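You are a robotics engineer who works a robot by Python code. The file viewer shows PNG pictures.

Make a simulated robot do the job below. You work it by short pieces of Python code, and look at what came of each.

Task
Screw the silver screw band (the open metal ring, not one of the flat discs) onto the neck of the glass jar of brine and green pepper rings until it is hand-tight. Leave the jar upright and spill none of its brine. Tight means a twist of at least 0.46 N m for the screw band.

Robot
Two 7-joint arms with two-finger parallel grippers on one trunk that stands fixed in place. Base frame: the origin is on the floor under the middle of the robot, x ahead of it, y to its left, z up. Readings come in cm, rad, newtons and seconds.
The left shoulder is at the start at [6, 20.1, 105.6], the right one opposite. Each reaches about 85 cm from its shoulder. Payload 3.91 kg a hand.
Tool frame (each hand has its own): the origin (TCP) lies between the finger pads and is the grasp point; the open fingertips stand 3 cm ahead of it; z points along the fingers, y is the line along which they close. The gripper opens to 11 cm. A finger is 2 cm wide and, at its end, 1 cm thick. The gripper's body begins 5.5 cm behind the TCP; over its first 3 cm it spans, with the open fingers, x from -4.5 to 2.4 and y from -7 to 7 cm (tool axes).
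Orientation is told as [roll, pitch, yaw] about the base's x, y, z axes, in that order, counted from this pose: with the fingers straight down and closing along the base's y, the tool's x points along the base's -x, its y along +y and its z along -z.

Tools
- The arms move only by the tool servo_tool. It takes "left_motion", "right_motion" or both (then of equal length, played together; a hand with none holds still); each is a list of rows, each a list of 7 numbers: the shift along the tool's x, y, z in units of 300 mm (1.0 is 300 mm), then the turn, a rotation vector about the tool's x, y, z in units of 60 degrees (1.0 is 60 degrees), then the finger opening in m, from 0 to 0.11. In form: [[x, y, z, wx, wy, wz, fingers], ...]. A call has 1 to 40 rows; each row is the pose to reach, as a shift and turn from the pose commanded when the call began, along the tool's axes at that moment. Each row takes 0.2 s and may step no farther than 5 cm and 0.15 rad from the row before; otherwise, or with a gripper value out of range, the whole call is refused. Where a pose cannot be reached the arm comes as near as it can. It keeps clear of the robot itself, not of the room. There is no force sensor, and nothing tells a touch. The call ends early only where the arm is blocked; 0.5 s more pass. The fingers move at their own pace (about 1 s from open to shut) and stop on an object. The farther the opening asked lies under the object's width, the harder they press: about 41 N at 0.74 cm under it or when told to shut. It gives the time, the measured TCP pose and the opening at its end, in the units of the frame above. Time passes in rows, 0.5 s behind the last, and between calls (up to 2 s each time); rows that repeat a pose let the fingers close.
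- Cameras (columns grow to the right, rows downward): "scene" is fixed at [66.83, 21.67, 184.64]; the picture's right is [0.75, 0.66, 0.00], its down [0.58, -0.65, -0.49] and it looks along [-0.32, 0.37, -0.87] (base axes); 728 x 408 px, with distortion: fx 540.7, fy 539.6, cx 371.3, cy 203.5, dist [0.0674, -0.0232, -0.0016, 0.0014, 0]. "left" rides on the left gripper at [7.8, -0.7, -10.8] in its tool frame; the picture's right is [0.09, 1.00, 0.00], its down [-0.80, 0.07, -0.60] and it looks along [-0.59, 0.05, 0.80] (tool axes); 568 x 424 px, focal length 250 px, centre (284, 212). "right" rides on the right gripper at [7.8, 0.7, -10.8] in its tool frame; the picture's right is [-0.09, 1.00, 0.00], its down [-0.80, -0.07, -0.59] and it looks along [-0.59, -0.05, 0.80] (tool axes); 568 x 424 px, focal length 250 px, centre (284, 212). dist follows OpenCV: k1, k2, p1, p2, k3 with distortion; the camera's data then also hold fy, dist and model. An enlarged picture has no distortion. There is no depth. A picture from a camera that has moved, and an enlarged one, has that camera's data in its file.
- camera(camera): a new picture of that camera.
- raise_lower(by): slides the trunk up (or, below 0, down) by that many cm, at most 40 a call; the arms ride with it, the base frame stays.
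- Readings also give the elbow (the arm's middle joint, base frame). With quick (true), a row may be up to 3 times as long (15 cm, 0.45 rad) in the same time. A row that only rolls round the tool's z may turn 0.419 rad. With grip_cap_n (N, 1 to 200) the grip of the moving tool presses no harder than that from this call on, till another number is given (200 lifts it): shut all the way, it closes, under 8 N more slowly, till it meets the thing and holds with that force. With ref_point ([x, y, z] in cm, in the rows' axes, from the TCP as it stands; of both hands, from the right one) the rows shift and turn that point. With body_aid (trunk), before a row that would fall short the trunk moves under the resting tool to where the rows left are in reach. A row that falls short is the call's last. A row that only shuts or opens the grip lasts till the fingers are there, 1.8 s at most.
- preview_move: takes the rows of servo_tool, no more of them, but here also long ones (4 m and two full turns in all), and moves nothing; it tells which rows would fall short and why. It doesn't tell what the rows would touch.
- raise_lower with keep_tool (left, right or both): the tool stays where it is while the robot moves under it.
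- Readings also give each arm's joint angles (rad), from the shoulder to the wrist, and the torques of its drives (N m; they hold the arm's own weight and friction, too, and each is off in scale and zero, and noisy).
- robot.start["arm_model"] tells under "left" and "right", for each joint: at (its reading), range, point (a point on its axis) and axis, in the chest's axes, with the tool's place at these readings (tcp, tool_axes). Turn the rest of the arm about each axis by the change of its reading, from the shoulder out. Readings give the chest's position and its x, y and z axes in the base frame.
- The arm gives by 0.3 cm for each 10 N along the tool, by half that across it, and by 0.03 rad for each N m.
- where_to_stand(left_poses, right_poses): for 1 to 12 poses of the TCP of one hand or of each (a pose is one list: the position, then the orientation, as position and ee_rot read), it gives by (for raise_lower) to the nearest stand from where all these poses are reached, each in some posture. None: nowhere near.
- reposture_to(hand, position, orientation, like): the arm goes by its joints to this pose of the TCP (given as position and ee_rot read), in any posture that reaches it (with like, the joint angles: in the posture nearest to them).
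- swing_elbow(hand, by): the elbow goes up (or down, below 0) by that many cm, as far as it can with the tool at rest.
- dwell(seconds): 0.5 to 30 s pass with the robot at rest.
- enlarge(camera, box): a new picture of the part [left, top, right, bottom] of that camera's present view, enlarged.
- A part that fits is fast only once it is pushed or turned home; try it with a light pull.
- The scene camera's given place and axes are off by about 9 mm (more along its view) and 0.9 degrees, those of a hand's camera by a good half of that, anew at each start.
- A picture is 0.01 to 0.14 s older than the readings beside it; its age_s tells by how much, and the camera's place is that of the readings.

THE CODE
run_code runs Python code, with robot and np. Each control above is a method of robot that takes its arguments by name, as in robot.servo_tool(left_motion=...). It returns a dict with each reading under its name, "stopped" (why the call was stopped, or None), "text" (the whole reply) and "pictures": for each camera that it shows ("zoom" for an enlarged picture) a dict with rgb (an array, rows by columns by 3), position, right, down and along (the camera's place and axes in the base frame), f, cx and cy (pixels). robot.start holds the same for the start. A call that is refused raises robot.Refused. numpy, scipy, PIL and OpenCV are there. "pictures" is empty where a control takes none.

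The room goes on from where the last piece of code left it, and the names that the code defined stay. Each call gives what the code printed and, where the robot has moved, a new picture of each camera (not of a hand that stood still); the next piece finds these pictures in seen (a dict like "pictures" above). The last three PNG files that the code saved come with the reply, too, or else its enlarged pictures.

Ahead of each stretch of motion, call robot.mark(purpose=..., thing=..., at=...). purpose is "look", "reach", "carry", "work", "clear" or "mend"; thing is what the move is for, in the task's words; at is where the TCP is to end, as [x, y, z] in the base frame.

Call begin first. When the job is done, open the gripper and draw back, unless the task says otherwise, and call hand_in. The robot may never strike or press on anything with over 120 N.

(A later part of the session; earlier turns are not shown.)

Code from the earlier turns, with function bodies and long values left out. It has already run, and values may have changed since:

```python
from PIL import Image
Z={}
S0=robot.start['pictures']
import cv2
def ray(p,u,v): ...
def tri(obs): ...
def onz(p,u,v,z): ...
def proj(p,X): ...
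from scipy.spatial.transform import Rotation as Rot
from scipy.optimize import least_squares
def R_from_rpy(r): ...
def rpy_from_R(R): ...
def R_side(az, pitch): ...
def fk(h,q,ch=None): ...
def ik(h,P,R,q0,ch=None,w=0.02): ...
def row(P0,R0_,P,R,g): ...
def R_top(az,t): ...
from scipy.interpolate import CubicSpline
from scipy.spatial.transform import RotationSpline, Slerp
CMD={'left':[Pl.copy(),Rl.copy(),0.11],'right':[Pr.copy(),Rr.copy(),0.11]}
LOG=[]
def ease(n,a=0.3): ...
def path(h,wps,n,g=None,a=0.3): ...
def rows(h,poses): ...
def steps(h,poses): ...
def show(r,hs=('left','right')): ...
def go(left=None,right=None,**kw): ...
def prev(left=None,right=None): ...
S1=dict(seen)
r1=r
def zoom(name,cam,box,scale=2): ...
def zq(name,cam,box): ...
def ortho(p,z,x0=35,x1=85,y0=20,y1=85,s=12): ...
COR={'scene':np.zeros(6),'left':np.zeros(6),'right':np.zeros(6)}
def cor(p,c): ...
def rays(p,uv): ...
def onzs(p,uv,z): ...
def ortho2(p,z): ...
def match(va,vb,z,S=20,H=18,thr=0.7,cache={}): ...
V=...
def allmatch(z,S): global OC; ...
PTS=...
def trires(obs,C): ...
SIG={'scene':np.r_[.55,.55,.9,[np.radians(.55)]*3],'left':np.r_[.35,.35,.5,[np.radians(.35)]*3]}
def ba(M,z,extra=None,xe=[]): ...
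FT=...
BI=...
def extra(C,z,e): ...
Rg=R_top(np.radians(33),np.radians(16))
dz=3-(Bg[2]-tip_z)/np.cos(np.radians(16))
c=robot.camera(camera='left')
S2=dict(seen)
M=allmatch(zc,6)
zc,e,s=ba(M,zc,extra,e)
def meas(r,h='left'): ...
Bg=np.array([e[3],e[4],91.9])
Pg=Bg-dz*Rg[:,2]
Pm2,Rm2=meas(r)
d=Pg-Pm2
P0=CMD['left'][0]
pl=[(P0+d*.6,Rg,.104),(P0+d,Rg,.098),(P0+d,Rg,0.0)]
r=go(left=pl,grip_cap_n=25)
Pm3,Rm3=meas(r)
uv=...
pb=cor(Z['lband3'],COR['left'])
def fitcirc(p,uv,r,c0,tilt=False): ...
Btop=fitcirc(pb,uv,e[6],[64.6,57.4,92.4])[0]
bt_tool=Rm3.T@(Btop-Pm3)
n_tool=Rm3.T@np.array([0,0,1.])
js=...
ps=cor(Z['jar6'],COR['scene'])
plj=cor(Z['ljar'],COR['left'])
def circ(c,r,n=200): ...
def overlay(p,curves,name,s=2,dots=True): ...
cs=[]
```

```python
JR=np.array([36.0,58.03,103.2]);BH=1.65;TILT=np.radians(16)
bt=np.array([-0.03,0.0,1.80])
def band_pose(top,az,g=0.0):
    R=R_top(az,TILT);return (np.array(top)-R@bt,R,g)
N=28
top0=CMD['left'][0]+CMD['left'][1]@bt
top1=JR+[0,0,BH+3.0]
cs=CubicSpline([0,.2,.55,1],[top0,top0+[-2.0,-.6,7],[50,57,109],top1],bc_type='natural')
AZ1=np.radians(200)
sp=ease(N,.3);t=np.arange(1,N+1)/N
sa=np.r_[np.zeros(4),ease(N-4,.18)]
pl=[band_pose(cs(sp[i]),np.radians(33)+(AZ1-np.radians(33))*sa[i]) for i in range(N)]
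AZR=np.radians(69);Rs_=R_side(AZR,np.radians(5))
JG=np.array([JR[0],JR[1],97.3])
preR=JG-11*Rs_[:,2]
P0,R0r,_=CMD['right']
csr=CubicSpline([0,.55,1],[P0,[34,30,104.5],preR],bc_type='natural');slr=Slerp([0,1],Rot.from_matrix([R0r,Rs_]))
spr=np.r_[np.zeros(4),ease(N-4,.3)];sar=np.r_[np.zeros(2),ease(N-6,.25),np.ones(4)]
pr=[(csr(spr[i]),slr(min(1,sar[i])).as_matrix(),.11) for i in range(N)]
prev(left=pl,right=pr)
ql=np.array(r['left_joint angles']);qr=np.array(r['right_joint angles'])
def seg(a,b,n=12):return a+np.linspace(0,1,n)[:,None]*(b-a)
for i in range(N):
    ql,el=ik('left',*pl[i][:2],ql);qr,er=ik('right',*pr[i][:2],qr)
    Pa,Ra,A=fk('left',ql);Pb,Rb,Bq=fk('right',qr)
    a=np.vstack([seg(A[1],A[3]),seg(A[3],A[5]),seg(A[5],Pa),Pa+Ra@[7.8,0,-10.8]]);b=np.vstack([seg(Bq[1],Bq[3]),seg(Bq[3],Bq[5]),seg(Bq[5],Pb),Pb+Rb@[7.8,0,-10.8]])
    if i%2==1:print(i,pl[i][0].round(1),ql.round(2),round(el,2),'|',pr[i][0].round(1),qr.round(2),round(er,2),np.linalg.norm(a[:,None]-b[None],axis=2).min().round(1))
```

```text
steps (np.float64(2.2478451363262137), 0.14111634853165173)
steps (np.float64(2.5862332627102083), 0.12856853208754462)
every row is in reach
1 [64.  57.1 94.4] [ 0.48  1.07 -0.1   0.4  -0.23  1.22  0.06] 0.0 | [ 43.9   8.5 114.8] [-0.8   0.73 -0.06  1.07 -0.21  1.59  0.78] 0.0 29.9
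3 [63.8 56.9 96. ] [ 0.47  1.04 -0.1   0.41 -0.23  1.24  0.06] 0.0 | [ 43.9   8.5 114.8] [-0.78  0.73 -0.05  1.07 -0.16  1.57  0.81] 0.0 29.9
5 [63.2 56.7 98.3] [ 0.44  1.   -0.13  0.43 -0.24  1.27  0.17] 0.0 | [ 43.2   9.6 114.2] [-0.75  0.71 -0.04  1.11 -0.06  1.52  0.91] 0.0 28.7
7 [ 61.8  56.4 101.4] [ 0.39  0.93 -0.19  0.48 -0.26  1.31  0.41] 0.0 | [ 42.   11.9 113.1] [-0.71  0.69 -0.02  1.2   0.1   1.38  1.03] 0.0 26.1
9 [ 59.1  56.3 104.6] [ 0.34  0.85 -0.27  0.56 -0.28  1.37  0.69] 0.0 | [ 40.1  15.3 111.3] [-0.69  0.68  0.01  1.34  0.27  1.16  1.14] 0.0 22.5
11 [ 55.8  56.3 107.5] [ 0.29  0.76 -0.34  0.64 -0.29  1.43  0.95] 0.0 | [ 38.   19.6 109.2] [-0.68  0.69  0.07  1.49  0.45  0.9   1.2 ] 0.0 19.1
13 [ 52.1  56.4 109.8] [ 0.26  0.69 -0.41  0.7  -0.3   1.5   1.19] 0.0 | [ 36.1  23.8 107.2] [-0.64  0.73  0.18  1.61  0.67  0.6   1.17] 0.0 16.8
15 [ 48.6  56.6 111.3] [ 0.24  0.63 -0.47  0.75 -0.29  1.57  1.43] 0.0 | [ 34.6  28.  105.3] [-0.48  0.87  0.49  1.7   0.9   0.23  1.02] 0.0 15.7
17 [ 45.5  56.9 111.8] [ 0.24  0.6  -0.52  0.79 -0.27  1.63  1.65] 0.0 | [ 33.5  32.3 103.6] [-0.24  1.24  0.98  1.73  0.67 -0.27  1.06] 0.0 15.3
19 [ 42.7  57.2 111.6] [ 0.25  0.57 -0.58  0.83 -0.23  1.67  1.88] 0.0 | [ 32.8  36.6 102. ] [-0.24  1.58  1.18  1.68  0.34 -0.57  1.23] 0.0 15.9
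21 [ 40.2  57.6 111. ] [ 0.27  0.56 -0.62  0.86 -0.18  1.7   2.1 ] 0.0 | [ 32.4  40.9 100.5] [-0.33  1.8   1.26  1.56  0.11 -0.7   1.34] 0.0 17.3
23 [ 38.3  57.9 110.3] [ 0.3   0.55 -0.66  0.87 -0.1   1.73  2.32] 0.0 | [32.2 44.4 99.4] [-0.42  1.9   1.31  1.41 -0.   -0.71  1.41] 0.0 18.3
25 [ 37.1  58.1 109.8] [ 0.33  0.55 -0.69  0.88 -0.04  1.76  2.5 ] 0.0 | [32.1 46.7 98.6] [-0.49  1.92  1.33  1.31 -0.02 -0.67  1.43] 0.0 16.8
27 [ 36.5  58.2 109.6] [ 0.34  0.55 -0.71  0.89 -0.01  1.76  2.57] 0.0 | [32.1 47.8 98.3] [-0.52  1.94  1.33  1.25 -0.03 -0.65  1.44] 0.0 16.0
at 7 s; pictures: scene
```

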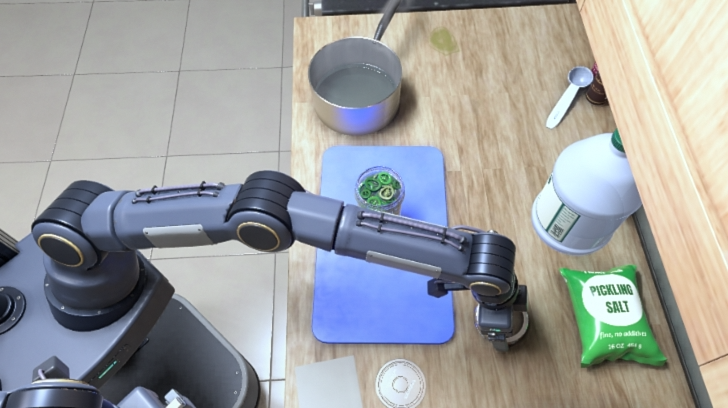

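```python
robot.mark(purpose='carry',thing='silver screw band',at=[float(x) for x in pl[-1][0]])
r=go(left=pl,right=pr);show(r);print(r['text'])
r4=r
```

```text
left pos [ 36.43  58.03 109.85] err [-0.06 -0.18  0.28] roterr [-0.0039 -0.0006 -0.0014] open 8.92 
  q [0.337, 0.527, -0.689, 0.906, -0.033, 1.766, 2.58] 
  tau [-2.61, -9.98, -0.38, -5.78, -0.11, 0.32, -0.05] elbow [21.97, 35.36, 130.93]
right pos [31.82 47.55 98.22] err [-0.25 -0.25 -0.04] roterr [-0.0016 -0.     -0.0017] open 10.99 
  q [-0.545, 1.833, 1.194, 1.283, -0.028, -0.677, 1.614] 
  tau [-2.74, -17.64, 7.19, -0.23, -0.67, 0.02, -0.07] elbow [33.97, -1.38, 103.04]
t 14.1 stopped None chest [0.13, 0.25, 105.51]
time: 14.1
left_position: [36.43, 58.03, 109.85]
left_ee_rot: [0.004, -0.28, -2.795]
left_opening: 8.92
left_joint angles: [0.337, 0.527, -0.689, 0.906, -0.033, 1.766, 2.58]
left_joint torques: [-2.61, -9.98, -0.38, -5.78, -0.11, 0.32, -0.05]
left_elbow: [21.97, 35.36, 130.93]
right_position: [31.82, 47.55, 98.22]
right_ee_rot: [0.007, 1.482, -1.932]
right_opening: 10.99
right_joint angles: [-0.545, 1.833, 1.194, 1.283, -0.028, -0.677, 1.614]
right_joint torques: [-2.74, -17.64, 7.19, -0.23, -0.67, 0.02, -0.07]
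right_elbow: [33.97, -1.38, 103.04]
left joints allow a turn about the tool's z of: [5.934, -0.524]
right joints allow a turn about the tool's z of: [1.745, -3.84]
trunk travel left (down, up): [-50.0, 9.0]
chest position: [0.13, 0.25, 105.51]
chest axes: [[1.0, 0.0, -0.0018], [0.0, 1.0, -0.0021], [0.0018, 0.0021, 1.0]]
at 14 s; pictures: scene, right, left
```

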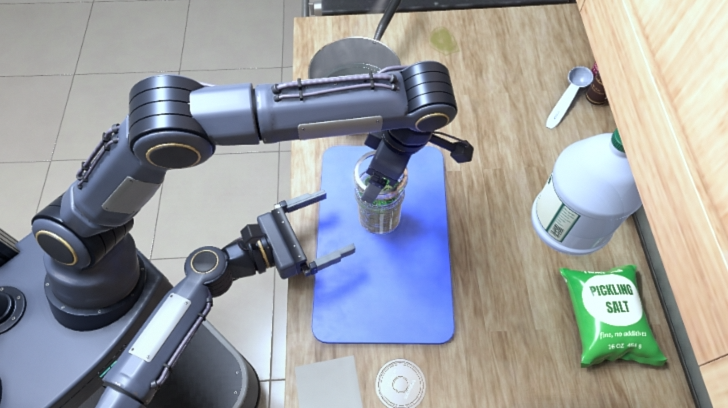

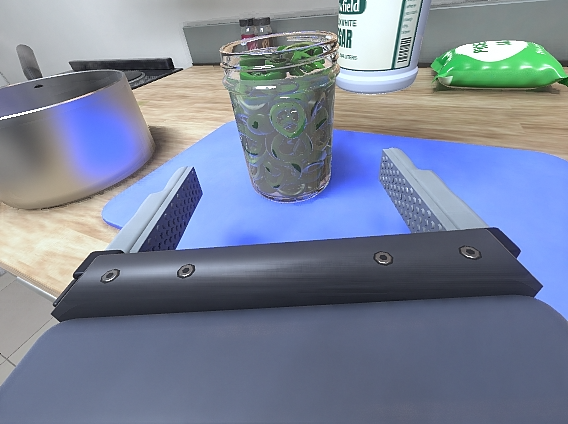

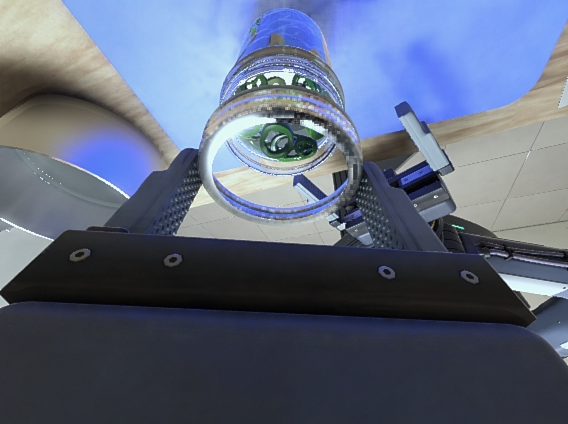

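```python
S3=dict(seen)
zoom('rjar','right',[190,15,370,210])
zoom('rneck','right',[210,10,350,115])
zoom('ljar2','left',[175,0,390,230])
```

```text
rjar {'position': array([ 28.75,  37.79, 106.83]), 'right': array([ 0.9265, -0.3664, -0.0866]), 'down': array([-0.3047, -0.5944, -0.7442]), 'along': array([ 0.2212,  0.7158, -0.6623]), 'f': 544.0, 'cx': 292.7, 'cy': 428.3, 'age_s': 0.041, 'rgb': (424, 568, 3)}
rneck {'position': array([ 28.75,  37.79, 106.83]), 'right': array([ 0.9265, -0.3664, -0.0866]), 'down': array([-0.3047, -0.5944, -0.7442]), 'along': array([ 0.2212,  0.7158, -0.6623]), 'f': 1010.4, 'cx': 300.2, 'cy': 815.7, 'age_s': 0.041, 'rgb': (424, 568, 3)}
ljar2 {'position': array([ 46.09,  62.4 , 118.13]), 'right': array([ 0.4185, -0.9079, -0.0224]), 'down': array([-0.5446, -0.2706,  0.7939]), 'along': array([-0.7269, -0.3201, -0.6076]), 'f': 461.2, 'cx': 286.8, 'cy': 390.8, 'age_s': 0.038, 'rgb': (424, 568, 3)}
at 14 s; pictures: rjar.png, rneck.png, ljar2.png
```

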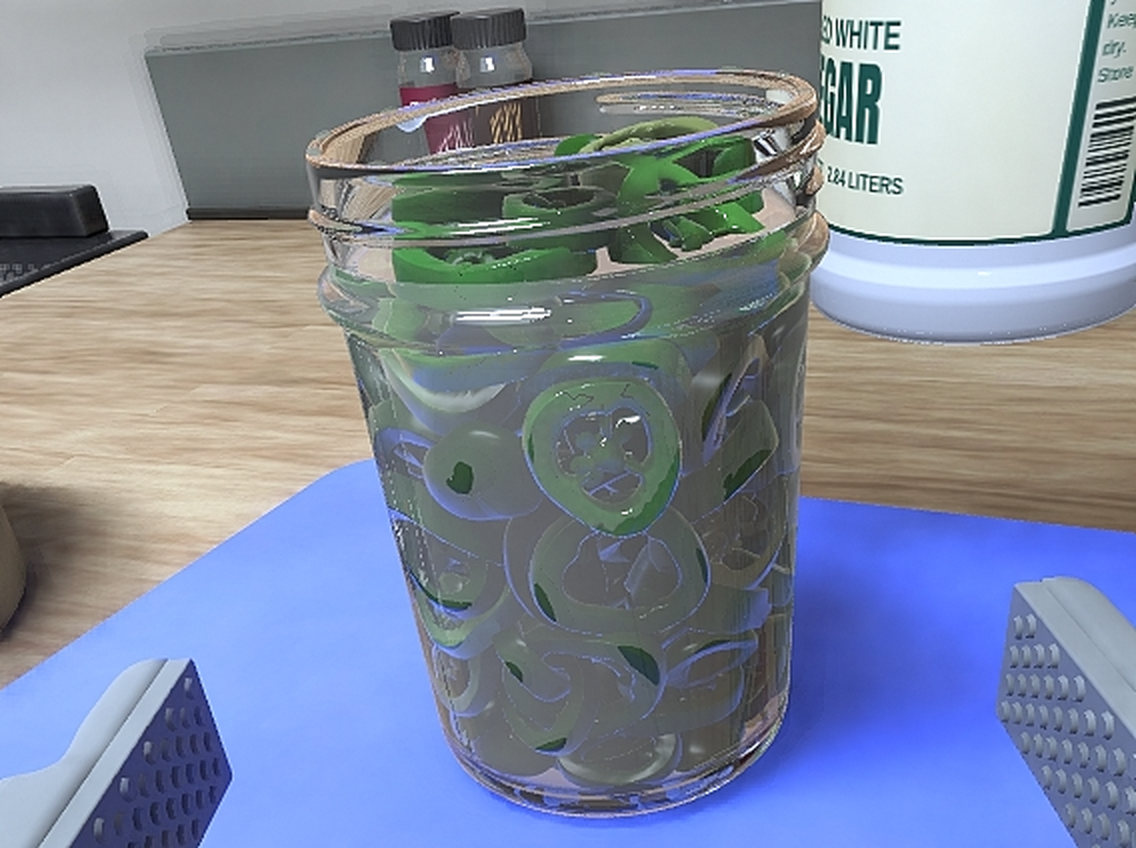

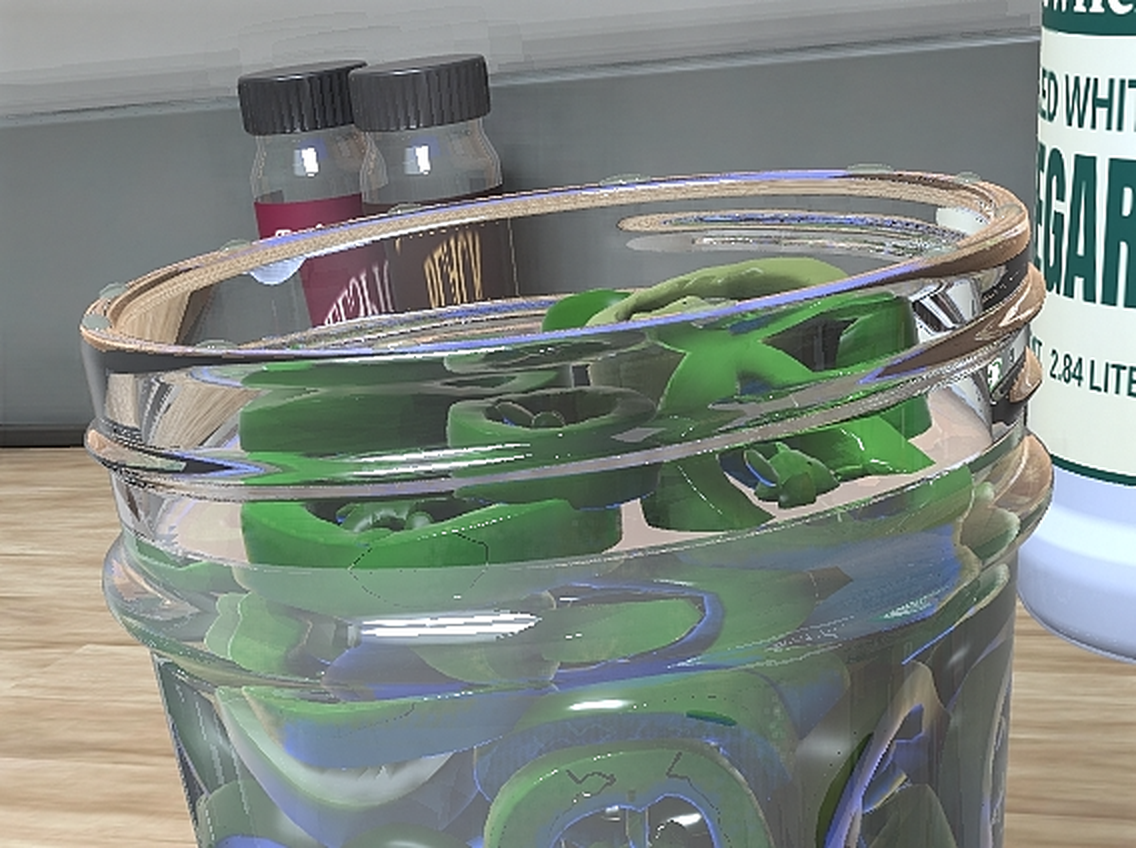

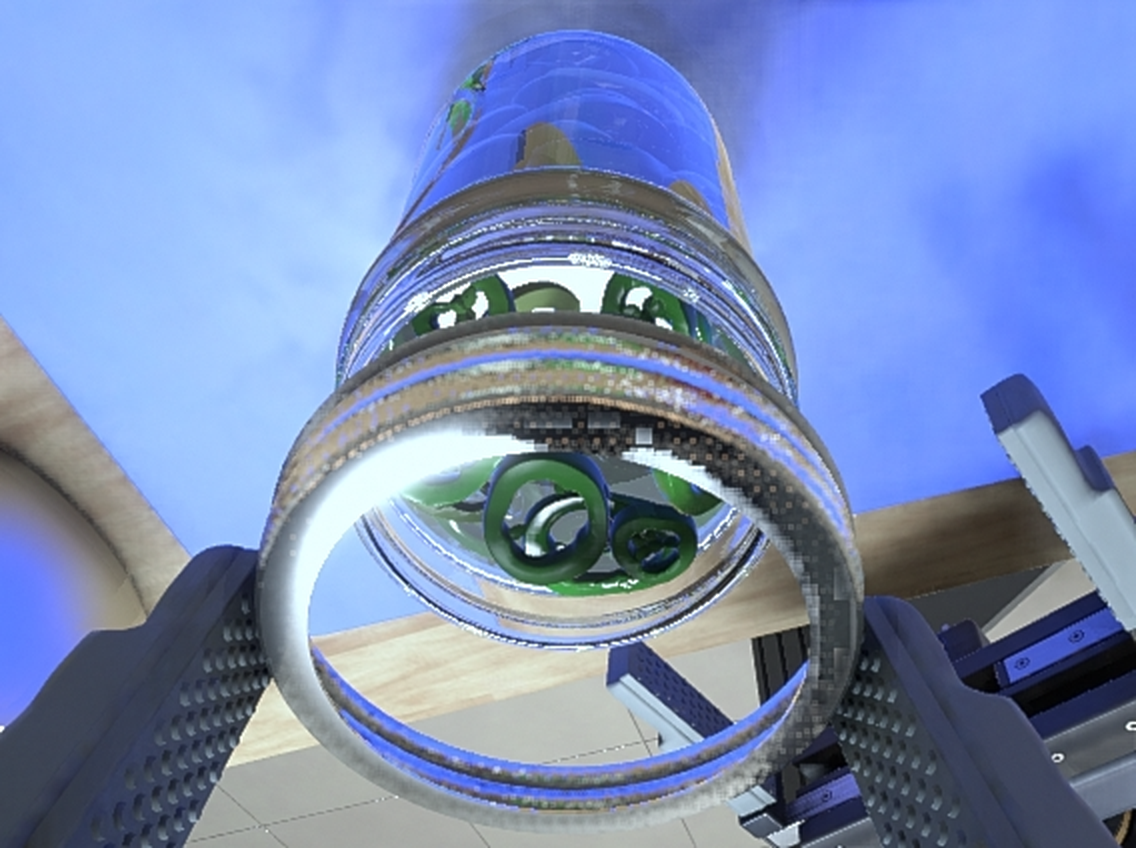

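```python
def raycirc(p,uv,c,r):
    d=rays(p,uv);d/=np.linalg.norm(d,axis=1)[:,None]
    a=np.linspace(0,2*np.pi,721)[:-1];C=np.stack([c[0]+r*np.cos(a),c[1]+r*np.sin(a),np.full(a.size,c[2])],1)-p['position']
    D2=(C**2).sum(1)[None]-(d@C.T)**2
    i=D2.argmin(1);k=np.arange(len(d));y0,y1,y2=D2[k,i-1],D2[k,i],D2[k,(i+1)%720]
    return np.sqrt(np.maximum(y1-(y2-y0)**2/(8*(y0+y2-2*y1)+1e-12),1e-9))
A2=lambda l:np.array(l,float)/2
RIM=[('right',Z['rneck'],A2([(100,300),(200,258),(330,222),(500,192),(700,174),(820,171),(930,174),(1010,194),(82,335),(1030,222)])),
     ('left',Z['ljar2'],A2([(360,532),(400,585),(480,633),(570,650),(660,636),(730,592),(765,550)])),
     ('scene',Z['jar6'],A2([(715,85),(600,104),(500,150),(420,220),(830,104),(930,160),(1010,240)])),
     ('left',Z['ljar'],A2([(938,440),(935,510),(905,590),(850,662),(780,722),(720,755)]))]
BEAD=[('right',Z['rneck'],A2([(103,585),(1053,475)])),('left',Z['ljar2'],A2([(580,168),(450,200),(380,258),(345,330),(700,203),(770,285),(797,360)])),
      ('scene',Z['jar6'],A2([(333,470),(1083,470),(345,560),(1070,560)])),('left',Z['ljar'],A2([(680,211),(780,230),(322,550),(335,620)]))]
def extra2(C,z,e):
    res=[extra(C,z,e)];jx,jy,jz,jr,bz,br=e[7:13]
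    for c,p,uv in RIM:res.append((raycirc(cor(p,C[c]),uv,[jx,jy,jz-.13],jr)-.13)/.03)
    for c,p,uv in BEAD:res.append((raycirc(cor(p,C[c]),uv,[jx,jy,bz],br)-.35)/.04)
    return np.concatenate(res)
for c,p,uv in RIM:print(c,raycirc(cor(p,COR[c]),uv,[36,58.03,103.07],3.93).round(2))
zc,e2,s=ba(M,zc,extra2,np.r_[e[:7],36,58.03,103.2,3.9,101.2,4.0])
print(s.fun[-47:].round(1))
J=e2[7:9];JZ=e2[9]
cv_=[circ([*J,JZ],e2[10]),circ([*J,e2[11]],e2[12]+.35),circ([*J,91.6],3.4),circ([*J,97.3],3.95)]
overlay(cor(Z['rjar'],COR['right']),cv_,'a.png');overlay(cor(Z['ljar2'],COR['left']),cv_,'b.png')
Pm4,Rm4=meas(r4)
uv=A2([(575,452),(460,460),(380,497),(325,560),(308,630),(340,715),(430,780),(575,811),(700,786),(780,720),(806,640),(780,550),(700,485)])
x,sd=fitcirc(cor(Z['ljar2'],COR['left']),uv,e2[6],Pm4+Rm4@bt,True);print(x,sd,Rm4.T@(x[:3]-Pm4))
x,sd=fitcirc(cor(Z['ljar2'],COR['left']),uv,e2[6],Pm4+Rm4@bt);print(x,sd,Rm4.T@(x[:3]-Pm4))
```

```text
right [0.16 0.09 0.1  0.11 0.09 0.08 0.1  0.13 0.26 0.21]
left [0.39 0.48 0.51 0.53 0.54 0.41 0.31]
scene [0.24 0.19 0.18 0.19 0.24 0.16 0.15]
left [0.26 0.31 0.34 0.32 0.34 0.34]
scene [-0.02  0.64  1.6 ] [-0.44 -0.25 -0.28] sd [0.17 0.17 0.09]
left [0.21 0.3  0.98] [-0.26 -0.21  0.38] sd [0.02 0.04 0.06]
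right [0.18 0.49 0.5 ] [-0.33 -0.57  0.24] sd [0.03 0.06 0.09]
z 90.84 0.08 med res 0.18 extra [  0.996   5.614   3.186  64.46   57.302   1.629   3.662  35.897  58.016
 103.297   4.121 101.382   4.06 ] [0.01 0.02 0.07 0.04 0.03 0.04 0.01 0.02 0.02 0.04 0.03 0.1  0.02]
[-1.7 -1.   0.2  0.6  0.1 -0.3  0.1 -0.1 -3.5 -0.3 -2.1 -0.3 -0.   0.7
  1.6 -1.  -2.8 -2.  -0.2  0.2 -0.7 -2.   0.2 -0.4 -2.2 -0.8  0.2 -0.2
  0.4  0.3  0.   3.1 -0.1 -1.  -0.2 -0.1  1.3 -0.9 -0.4 -0.1  0.   1.3
  0.8 -0.6 -0.4 -0.4  0.2]
[ 3.60432955e+01  5.80968327e+01  1.08100371e+02 -1.21401279e-03
  1.60121892e-02] 0.02518097958626796 [ 0.15579368 -0.20132147  1.77493869]
[ 36.07003179  58.08938315 108.12642154] 0.0331149881834881 [ 0.17032946 -0.18510772  1.74371706]
at 14 s; pictures: a.png, b.png
```

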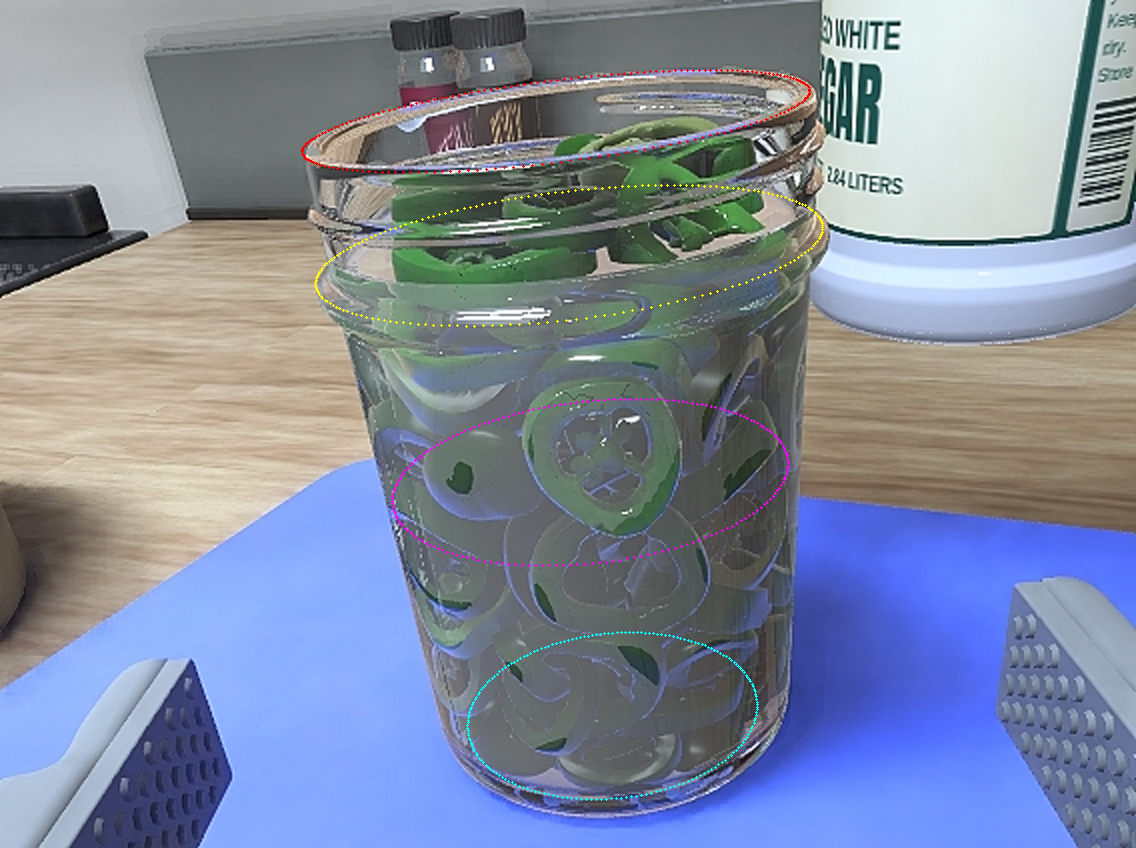

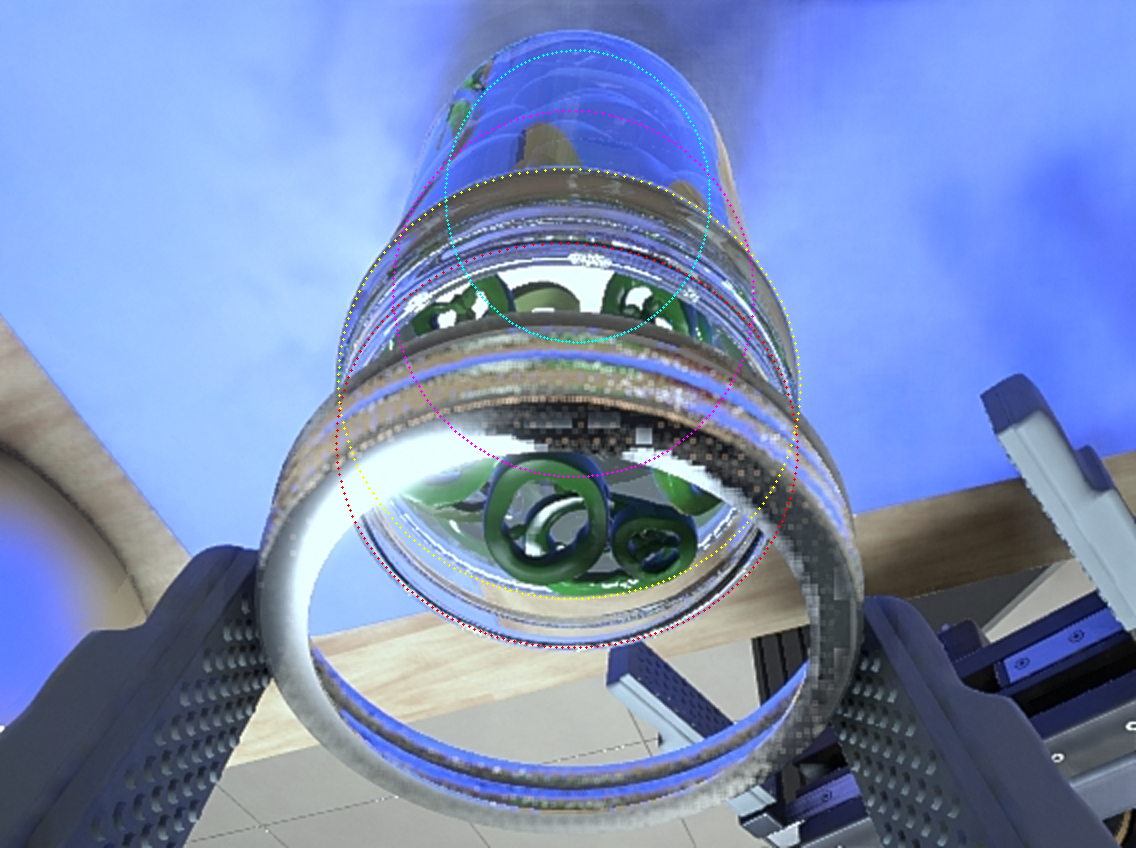

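```python
def camM(p):
    M_=np.stack([p['right'],p['down'],p['along']],1);U,_,Vt=np.linalg.svd(M_);return U@Vt
MOUNT={}
for h in('left','right'):
    P,R=meas(robot.start,h);p=S0[h];MOUNT[h]=(R.T@(p['position']-P),R.T@camM(p));print(h,MOUNT[h][0])
def tool_from(p,h):
    t,Mr=MOUNT[h];R=camM(p)@Mr.T;return p['position']-R@t,R
for k,rr in(('lband',r1),('lband3',LOG[2]),('ljar2',r4)):
    P,R=tool_from(Z[k],'left');print(k,P.round(2),rr['left_position'],Rot.from_matrix(R@meas(rr)[1].T).as_rotvec().round(4))
P,R=tool_from(Z['rjar'],'right');print(P.round(2),r4['right_position'])
_rc=raycirc
def raycirc(p,uv,c,r):
    X=onzs(p,uv,c[2]);return _rc(p,uv,c,r)*np.sign(np.hypot(X[:,0]-c[0],X[:,1]-c[1])-r)
zc,e2,s=ba(M,zc,extra2,np.r_[e[:7],35.9,58.03,103.2,3.95,101.3,4.0])
print(s.fun[-47:].round(1))
J=e2[7:9];JZ=e2[9]
cv_=[circ([*J,JZ],e2[10]),circ([*J,e2[11]],e2[12]+.35),circ([*J,91.9],3.85),circ([*J,97.3],4.1)]
overlay(cor(Z['rjar'],COR['right']),cv_,'a.png');overlay(cor(Z['ljar2'],COR['left']),cv_,'b.png')
Pm4,Rm4=tool_from(Z['ljar2'],'left')
x,sd=fitcirc(cor(Z['ljar2'],COR['left']),uv,e2[6],Pm4+Rm4@bt,True);print(x,sd,Rm4.T@(x[:3]-Pm4))
x,sd=fitcirc(cor(Z['ljar2'],COR['left']),uv,e2[6],Pm4+Rm4@bt);print(x,sd,Rm4.T@(x[:3]-Pm4))
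```

```text
left [  7.7696906   -0.62642072 -10.90161479]
right [  7.97974007   0.48593905 -10.69202561]
lband [ 62.24  56.78 101.88] [62.23, 56.79, 101.91] [-0.0034  0.0016 -0.0043]
lband3 [63.97 57.15 94.09] [63.96, 57.16, 94.22] [-0.0001  0.001   0.0003]
ljar2 [ 36.44  58.26 109.81] [36.43, 58.03, 109.85] [ 0.0016  0.0009 -0.0038]
[31.91 47.21 97.91] [31.82, 47.55, 98.22]
scene [ 0.54 -0.18  1.24] [-0.86 -0.6  -0.1 ] sd [0.18 0.17 0.09]
left [0.23 0.23 1.03] [-0.29 -0.25  0.32] sd [0.02 0.05 0.06]
right [0.14 0.39 0.52] [-0.44 -0.61  0.23] sd [0.04 0.06 0.1 ]
z 90.72 0.08 med res 0.17 extra [  1.002   5.632   3.322  64.486  57.338   1.622   3.675  35.902  58.005
 103.356   3.991 101.355   4.067] [0.02 0.03 0.07 0.04 0.04 0.04 0.01 0.02 0.02 0.04 0.03 0.11 0.02]
[-0.  -0.7  0.1  0.4 -0.3 -0.6 -0.   0.5 -0.2  1.6 -0.1  0.7  0.1  0.5
  1.7 -0.2 -1.2  0.7 -1.  -1.6 -1.2  0.6 -1.8 -1.8  0.3  0.8  0.9 -0.1
  0.2  0.1  0.5  1.   0.1 -0.8 -0.1 -0.3  1.4 -1.1 -0.9  0.2  0.2  0.4
 -0.   0.2  0.2 -0.6 -0.3]
[ 3.60130390e+01  5.80691217e+01  1.07979594e+02 -1.20191141e-04
  1.50679157e-02] 0.02527088339000767 [0.05878191 0.0325647  1.88275127]
[ 36.04142874  58.06371654 108.0085604 ] 0.032402365507551004 [0.07470756 0.0472842  1.84805328]
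at 14 s; pictures: a.png, b.png
```

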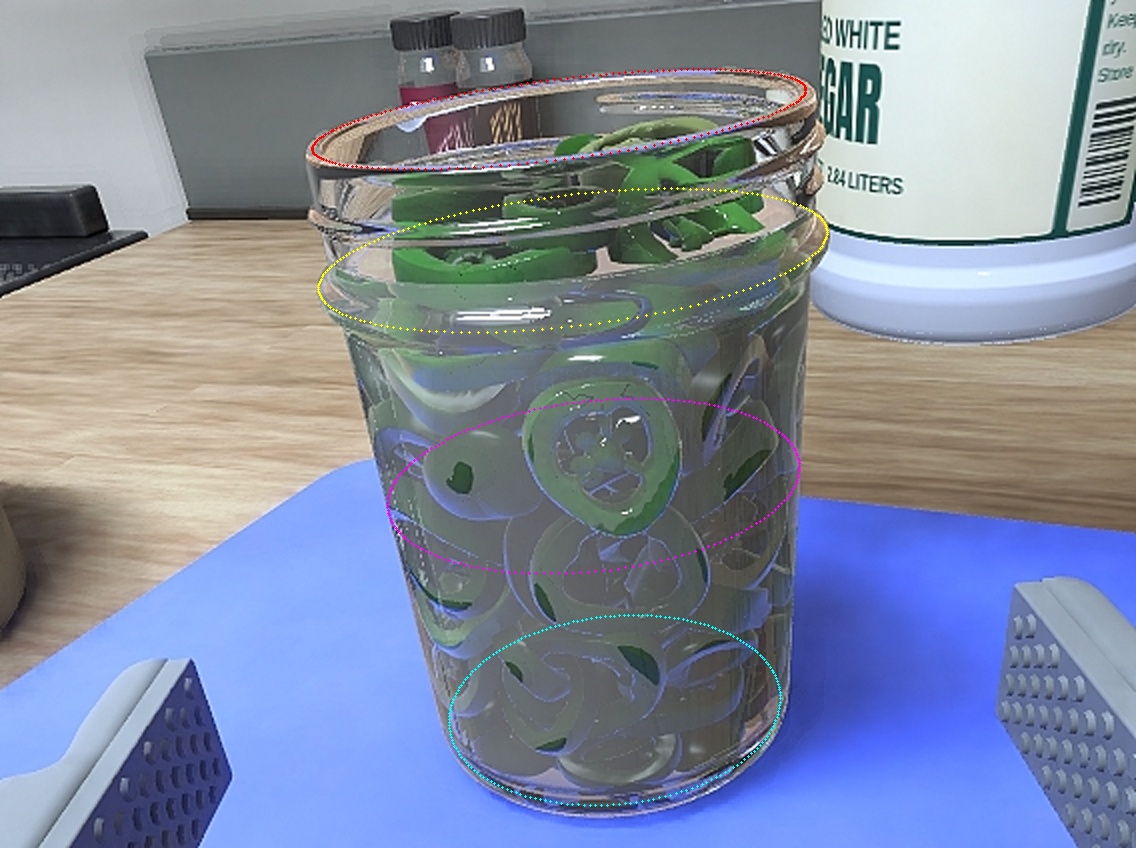

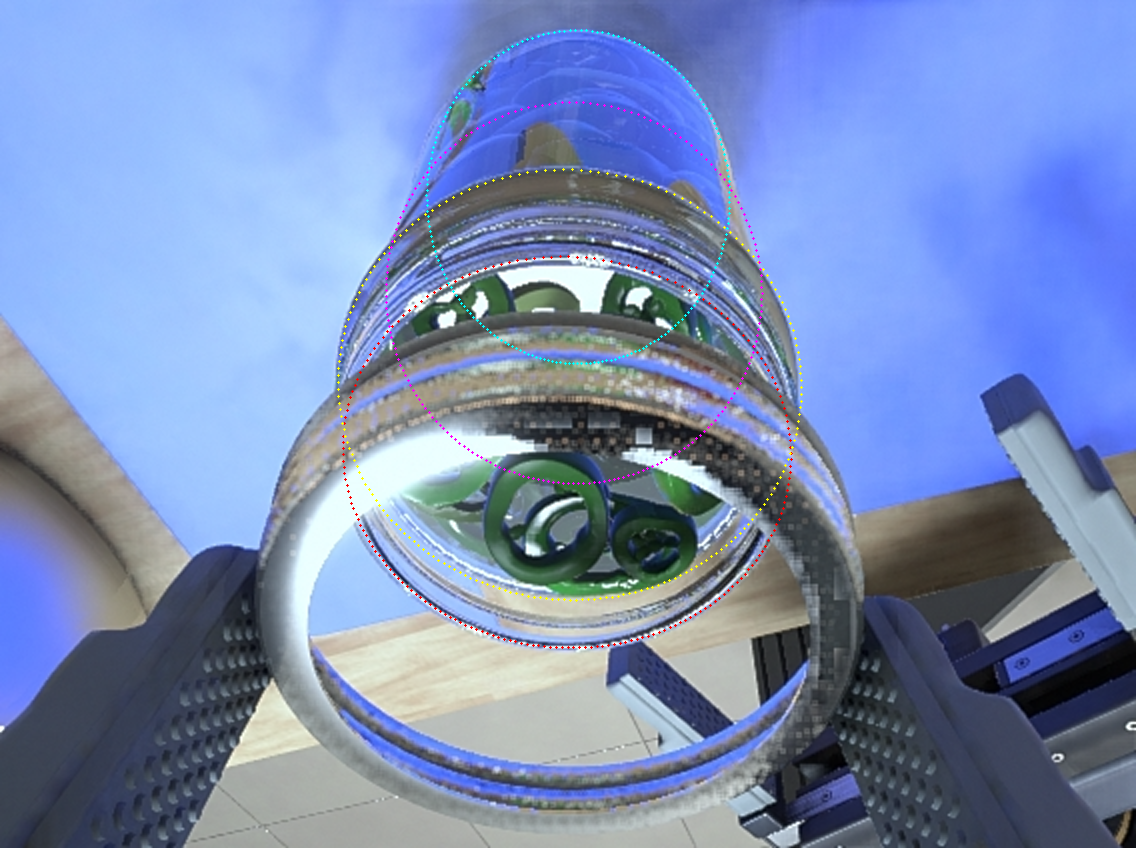

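```python
NOM={}
for h,lst in(('left',[(S0['left'],robot.start),(Z['lband'],r1),(Z['lband2'],LOG[1]),(Z['lband3'],LOG[2]),(Z['ljar2'],r4)]),('right',[(S0['right'],robot.start),(Z['rjar'],r4)])):
    ts=np.array([meas(rr,h)[1].T@(p['position']-meas(rr,h)[0]) for p,rr in lst])
    Rs2=Rot.from_matrix([meas(rr,h)[1].T@camM(p) for p,rr in lst]);print(h,ts.round(2),(Rs2*Rs2.mean().inv()).as_rotvec().round(4),Rs2.mean().as_matrix().round(3))
    NOM[h]=(np.array([7.8,-.7 if h=='left' else .7,-10.8]),Rs2.mean().as_matrix())
def nomcam(h,p):
    q=dict(p);q['position']=NOM[h][0];q['right'],q['down'],q['along']=NOM[h][1].T;return q
KEYS=[S0['left'],S1['left'],Z['lband2'],Z['ljar2'],S0['right'],Z['rjar']]
def key(p):
    for i,k in enumerate(KEYS):
        if np.linalg.norm(k['position']-p['position'])<.12:return i
    return None
def ba2(x0):
    nk=len(KEYS)
    def f(x):
        C={'scene':x[:6],'left':x[6:12],'right':x[12:18]};z=x[18];e=x[19:32];Nn=x[32:].reshape(nk,6)
        def cc(c,p):
            k=key(p);return cor(p,C[c]+(Nn[k] if k is not None else 0))
        res=[C[k]/SIG[k]/1.3 for k in C]+[(Nn/np.r_[.1,.1,.1,.002,.002,.002]).ravel()]
        for (ca,pa),ua,(cb,pb),ub in M:res.append((onzs(cc(ca,pa),ua,z)-onzs(cc(cb,pb),ub,z))[:,:2].ravel()/0.15)
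        for o in PTS:res.append(trires([('z',cc(c,p),u,v) for c,p,u,v in o],{'z':np.zeros(6)})[1]/0.07)
        hw,hg,tz,bx,by,bh,br,jx,jy,jz,jr,bz,br2=e
        res.append([(hw-1)/.06,(hg-5.53)/.06,(tz-3)/.07])
        for c,p,P,R,(sx,sy),uv in FT:res.append((proj(cor(nomcam(c,p),C[c]),np.array([sx*hw,sy*hg,tz]))[0]-np.array(uv)/2)/3.)
        for c,p,uv in BI:
            X=onzs(cc(c,p),uv,z+bh);res.append((np.hypot(X[:,0]-bx,X[:,1]-by)-br)/.05)
        for c,p,uv in RIM:res.append((raycirc(cc(c,p),uv,[jx,jy,jz-.13],jr)-.13)/.03)
        for c,p,uv in BEAD:res.append((raycirc(cc(c,p),uv,[jx,jy,bz],br2)-.35)/.04)
        return np.concatenate(res)
    s=least_squares(f,x0,loss='soft_l1',x_scale='jac',max_nfev=25);return s
s=ba2(np.r_[COR['scene'],COR['left'],COR['right'],zc,e2,np.zeros(36)])
x=s.x;sd=np.sqrt(np.diag(np.linalg.inv(s.jac.T@s.jac)))
COR.update({'scene':x[:6],'left':x[6:12],'right':x[12:18]});zc=x[18];e2=x[19:32];NN=x[32:].reshape(-1,6)
for k in COR:print(k,COR[k][:3].round(2),np.degrees(COR[k][3:]).round(2))
print(zc,e2.round(2),sd[18:32].round(2));print(NN.round(3));print(s.fun[-47:].round(1))
J=e2[7:9];JZ=e2[9]
def truecam(h,p):
    k=key(p);return cor(p,COR[h]+(NN[k] if k is not None else 0))
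def tool_of(h,pc):
    m=cor(nomcam(h,pc),COR[h]);R=camM(pc)@camM(m).T;return pc['position']-R@m['position'],R
for h,k in(('left','ljar2'),('right','rjar')):
    P,R=tool_of(h,truecam(h,Z[k]));print(h,P.round(2),CMD[h][0].round(2),Rot.from_matrix(R@CMD[h][1].T).as_rotvec().round(4),'jar in tool',(R.T@(np.r_[J,97.3]-P)).round(2))
P,R=tool_of('left',truecam('left',Z['ljar2']))
x_,sd_=fitcirc(truecam('left',Z['ljar2']),uv,e2[6],Pm4+Rm4@bt,True);print(x_,sd_,R.T@(x_[:3]-P))
```

```text
left [[  7.77  -0.63 -10.9 ]
 [  7.74  -0.58 -10.9 ]
 [  7.75  -0.57 -10.7 ]
 [  7.79  -0.64 -10.78]
 [  7.87  -0.79 -10.88]] [[-0.0016 -0.0009 -0.0025]
 [ 0.0016  0.0023  0.0009]
 [ 0.001  -0.0001  0.0036]
 [-0.0022  0.     -0.0026]
 [ 0.0012 -0.0013  0.0006]] [[ 0.089 -0.801 -0.593]
 [ 0.996  0.072  0.052]
 [ 0.001 -0.595  0.804]]
right [[  7.98   0.49 -10.69]
 [  7.67   0.65 -10.93]] [[ 0.0007  0.0009  0.0013]
 [-0.0007 -0.0009 -0.0013]] [[-0.089 -0.801 -0.593]
 [ 0.996 -0.071 -0.053]
 [ 0.    -0.595  0.804]]
scene [ 0.35 -0.21  1.13] [-0.82 -0.52 -0.19]
left [0.22 0.46 0.98] [-0.12 -0.01  0.26]
right [-0.13  0.42  0.51] [-0.15 -0.35  0.35]
90.82288391135991 [  0.99   5.57   3.04  64.43  57.42   1.62   3.68  35.87  57.98 103.58
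   3.97 101.54   4.06] [0.13 0.01 0.04 0.08 0.08 0.08 0.03 0.01 0.06 0.07 0.11 0.03 0.15 0.02]
[[-0.085 -0.038  0.016  0.    -0.001 -0.   ]
 [-0.001 -0.074 -0.01  -0.    -0.001  0.001]
 [ 0.049 -0.094 -0.009  0.001  0.001 -0.001]
 [-0.03  -0.003 -0.014  0.    -0.    -0.   ]
 [ 0.009  0.092 -0.063 -0.    -0.     0.   ]
 [ 0.083 -0.144  0.03   0.     0.001  0.   ]]
[-0.1 -0.7  0.3  0.7  0.  -0.4 -0.  -0.1  0.5  0.7 -0.2  0.3 -0.5  0.
  1.4  0.  -0.6  1.1 -0.5 -1.  -0.6  1.  -1.4 -1.4  0.2  0.6  0.7 -0.2
  0.1  0.1  0.4 -0.1  0.4 -0.6  0.  -0.2  1.8 -0.5 -0.3  0.4  0.2  0.5
 -0.1 -0.3 -0.2 -0.5 -0.1]
left [ 36.47  58.19 109.93] [ 36.49  58.21 109.57] [-0.0031  0.0008 -0.0024] jar in tool [ 2.89 -0.04 12.31]
right [31.87 47.49 98.17] [32.07 47.8  98.26] [-0.0028 -0.0012 -0.0029] jar in tool [ 0.13 -0.06 11.25]
[ 3.59680247e+01  5.80335467e+01  1.08171309e+02 -3.83209517e-03
  1.49902743e-02] 0.02528056369824171 [-0.0161075  -0.02783488  1.8314997 ]
at 14 s; pictures: none, as the robot has not moved
```

```python
PR=CMD['right'][0]+Rs_@np.array([0.13,-0.06,11.25-0.8])
n=9
pr=path('right',[(PR,Rs_)],n);pr.append((PR,Rs_,.11));pr.append((PR,Rs_,0.0))
PL=CMD['left'][0]+np.array([-0.10,-0.05,-2.47])
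pl=path('left',[(PL,CMD['left'][1])],n+1);pl.append(pl[-1])
if prev(left=pl,right=pr):
    robot.mark(purpose='reach',thing='glass jar',at=[float(x) for x in PR])
    r=go(left=pl,right=pr,grip_cap_n=35);show(r);r5=r
    zoom('rneck2','right',[130,0,440,200])
    zoom('ljar3','left',[175,20,390,230])
```

```text
steps (np.float64(0.3220780884739221), 3.3258350783875654e-18)
steps (np.float64(1.5126355911050058), 2.5897975219566497e-16)
every row is in reach
left pos [ 36.27  58.1  107.39] err [-0.12 -0.06  0.29] roterr [-0.0043  0.0035  0.0074] open 8.91 
  q [0.335, 0.532, -0.691, 0.979, -0.028, 1.691, 2.592] 
  tau [-2.71, -9.9, -0.57, -5.75, -0.09, 0.31, -0.03] elbow [22.22, 35.16, 131.04]
right pos [35.57 57.41 97.31] err [-0.18 -0.14 -0.17] roterr [-0.0013 -0.0019  0.0014] open 8.03 
  q [-0.892, 1.934, 1.278, 0.552, -0.058, -0.29, 1.676] 
  tau [-2.12, -21.85, 4.52, -0.91, -0.19, -0.32, -0.05] elbow [25.86, 6.95, 103.1]
t 17.8 stopped None chest [0.22, 0.27, 105.59]
rneck2 {'position': array([ 32.52,  47.58, 106.  ]), 'right': array([ 0.9279, -0.3631, -0.0853]), 'down': array([-0.3009, -0.5937, -0.7464]), 'along': array([ 0.2203,  0.7182, -0.6601]), 'f': 458.4, 'cx': 282.2, 'cy': 388.4, 'age_s': 0.045, 'rgb': (424, 568, 3)}
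ljar3 {'position': array([ 45.72,  62.37, 115.58]), 'right': array([ 0.4259, -0.9045, -0.0198]), 'down': array([-0.5417, -0.2725,  0.7952]), 'along': array([-0.7246, -0.328 , -0.6061]), 'f': 505.2, 'cx': 287.0, 'cy': 387.7, 'age_s': 0.042, 'rgb': (424, 568, 3)}
at 18 s; pictures: scene, right, left, rneck2.png, ljar3.png
```

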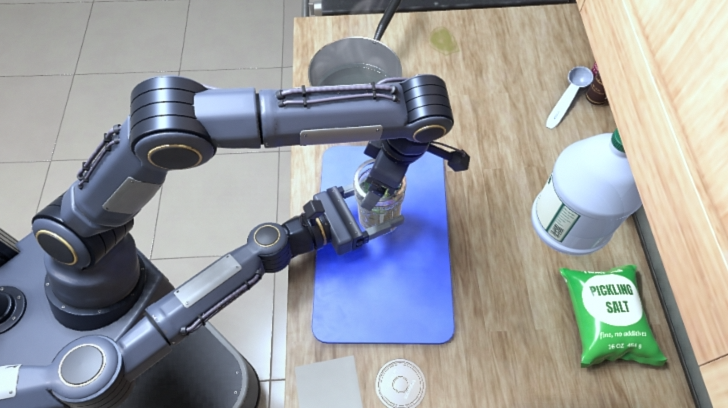

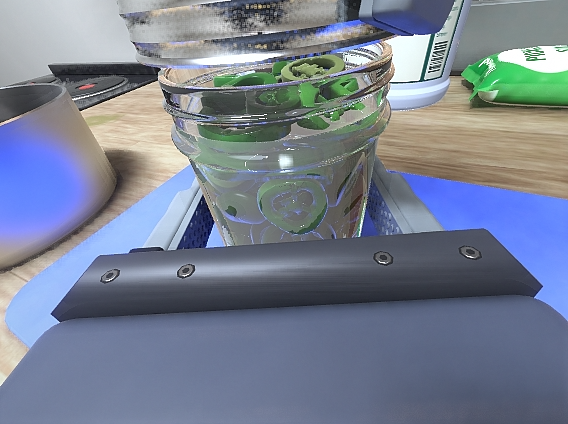

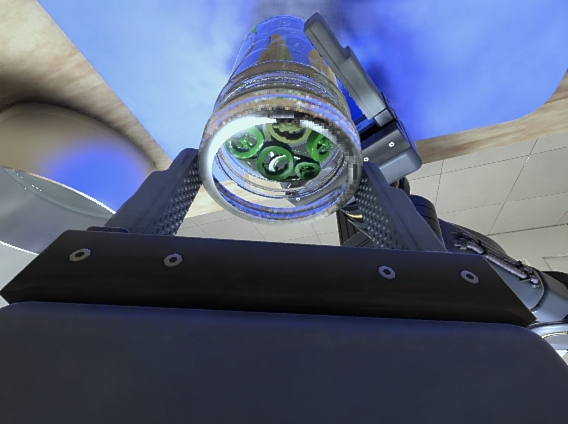

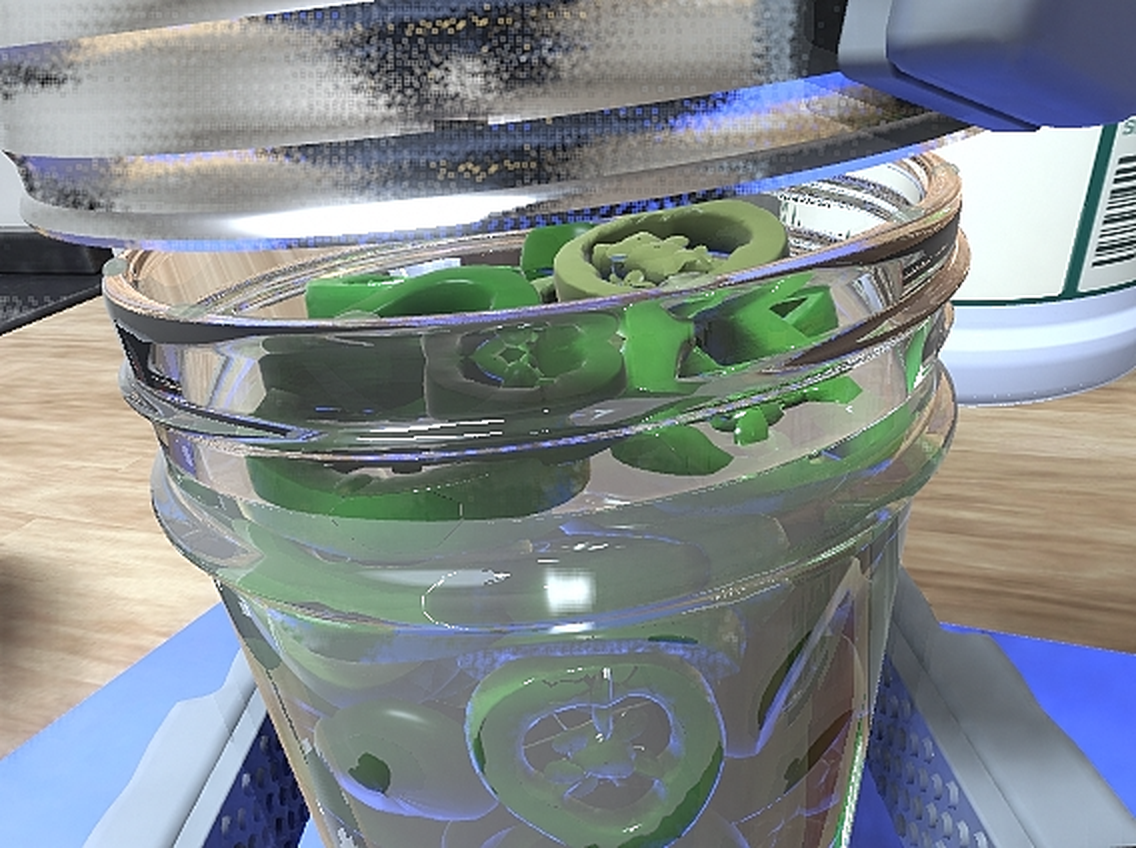

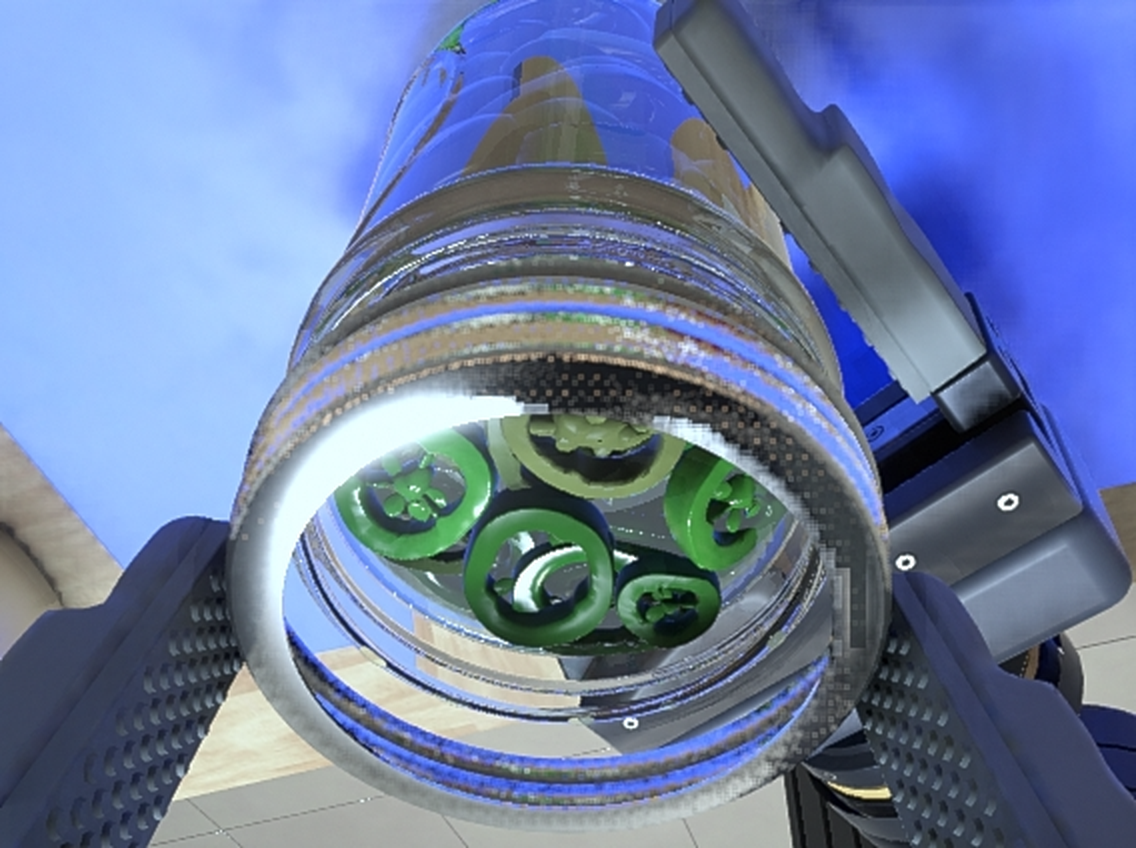

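```python
pR=truecam('right',Z['rneck2']);pL=truecam('left',Z['ljar3'])
Pt,Rt=tool_of('left',pL);btop=Pt+Rt@np.array([-0.02,0,1.83]);print('band top by left cam',btop,Rt@n_tool)
rimR=A2([(103,290),(962,195),(940,160),(115,258)]);beadR=A2([(151,495),(958,410)])
rimL=A2([(305,590),(350,648),(430,700),(520,724),(580,728),(720,700),(790,648)]);beadL=A2([(570,164),(460,178),(370,235),(315,305),(292,360),(690,190),(780,262),(830,340)])
def fitjar(p,rim,bead,c0,fixz=None):
    def f(x):
        z=x[2]
        return np.r_[raycirc(p,rim,[x[0],x[1],z-.13],e2[10])-.13,raycirc(p,bead,[x[0],x[1],z-(e2[9]-e2[11])],e2[12])-.35,0.2*(z-c0[2])]
    s=least_squares(f,c0);return s.x,s.fun.round(2)
jL=fitjar(pL,rimL,beadL,np.r_[J,JZ]);jR=fitjar(pR,rimR,beadR,np.r_[J,JZ]);print('jar L',jL,'\njar R',jR)
bandR=A2([(20,215),(60,238),(160,249),(300,247),(450,232),(600,212),(750,190),(880,163),(960,138)])
def fitband(p,uv,c0):
    s=least_squares(lambda x:np.r_[raycirc(p,uv,[x[0],x[1],x[2]+.1],4.42)-.1,0.05*(x-c0)],c0);return s.x,s.fun.round(2)
bR=fitband(pR,bandR,btop-[0,0,1.62]);print('band bottom R',bR)
cv_=[circ(jR[0],e2[10]),circ(jR[0]-[0,0,2.04],4.41),circ(btop-[0,0,1.62],4.47)]
overlay(pR,cv_,'a.png')
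cv_=[circ(jL[0],e2[10]),circ(jL[0]-[0,0,2.04],4.41),circ(btop-[0,0,1.62],4.47),circ(btop,e2[6])]
overlay(pL,cv_,'b.png')
```

```text
band top by left cam [ 35.6349228   57.82484484 105.64057937] [5.60300568e-04 7.23542137e-03 9.99973667e-01]
jar L (array([ 35.77545964,  57.84490027, 103.79747294]), array([ 0.01,  0.01, -0.  , -0.04, -0.03,  0.08,  0.05,  0.04,  0.07,
        0.  , -0.03, -0.03,  0.04, -0.06, -0.07,  0.04])) 
jar R (array([ 35.73591881,  57.89212189, 103.63951201]), array([ 0.01,  0.01, -0.01,  0.01, -0.01, -0.  ,  0.01]))
band bottom R (array([ 35.74793791,  57.93238065, 104.21086342]), array([-0.01,  0.01,  0.01,  0.01, -0.01, -0.02, -0.01,  0.  ,  0.  ,
        0.01,  0.01,  0.01]))
at 18 s; pictures: a.png, b.png
```

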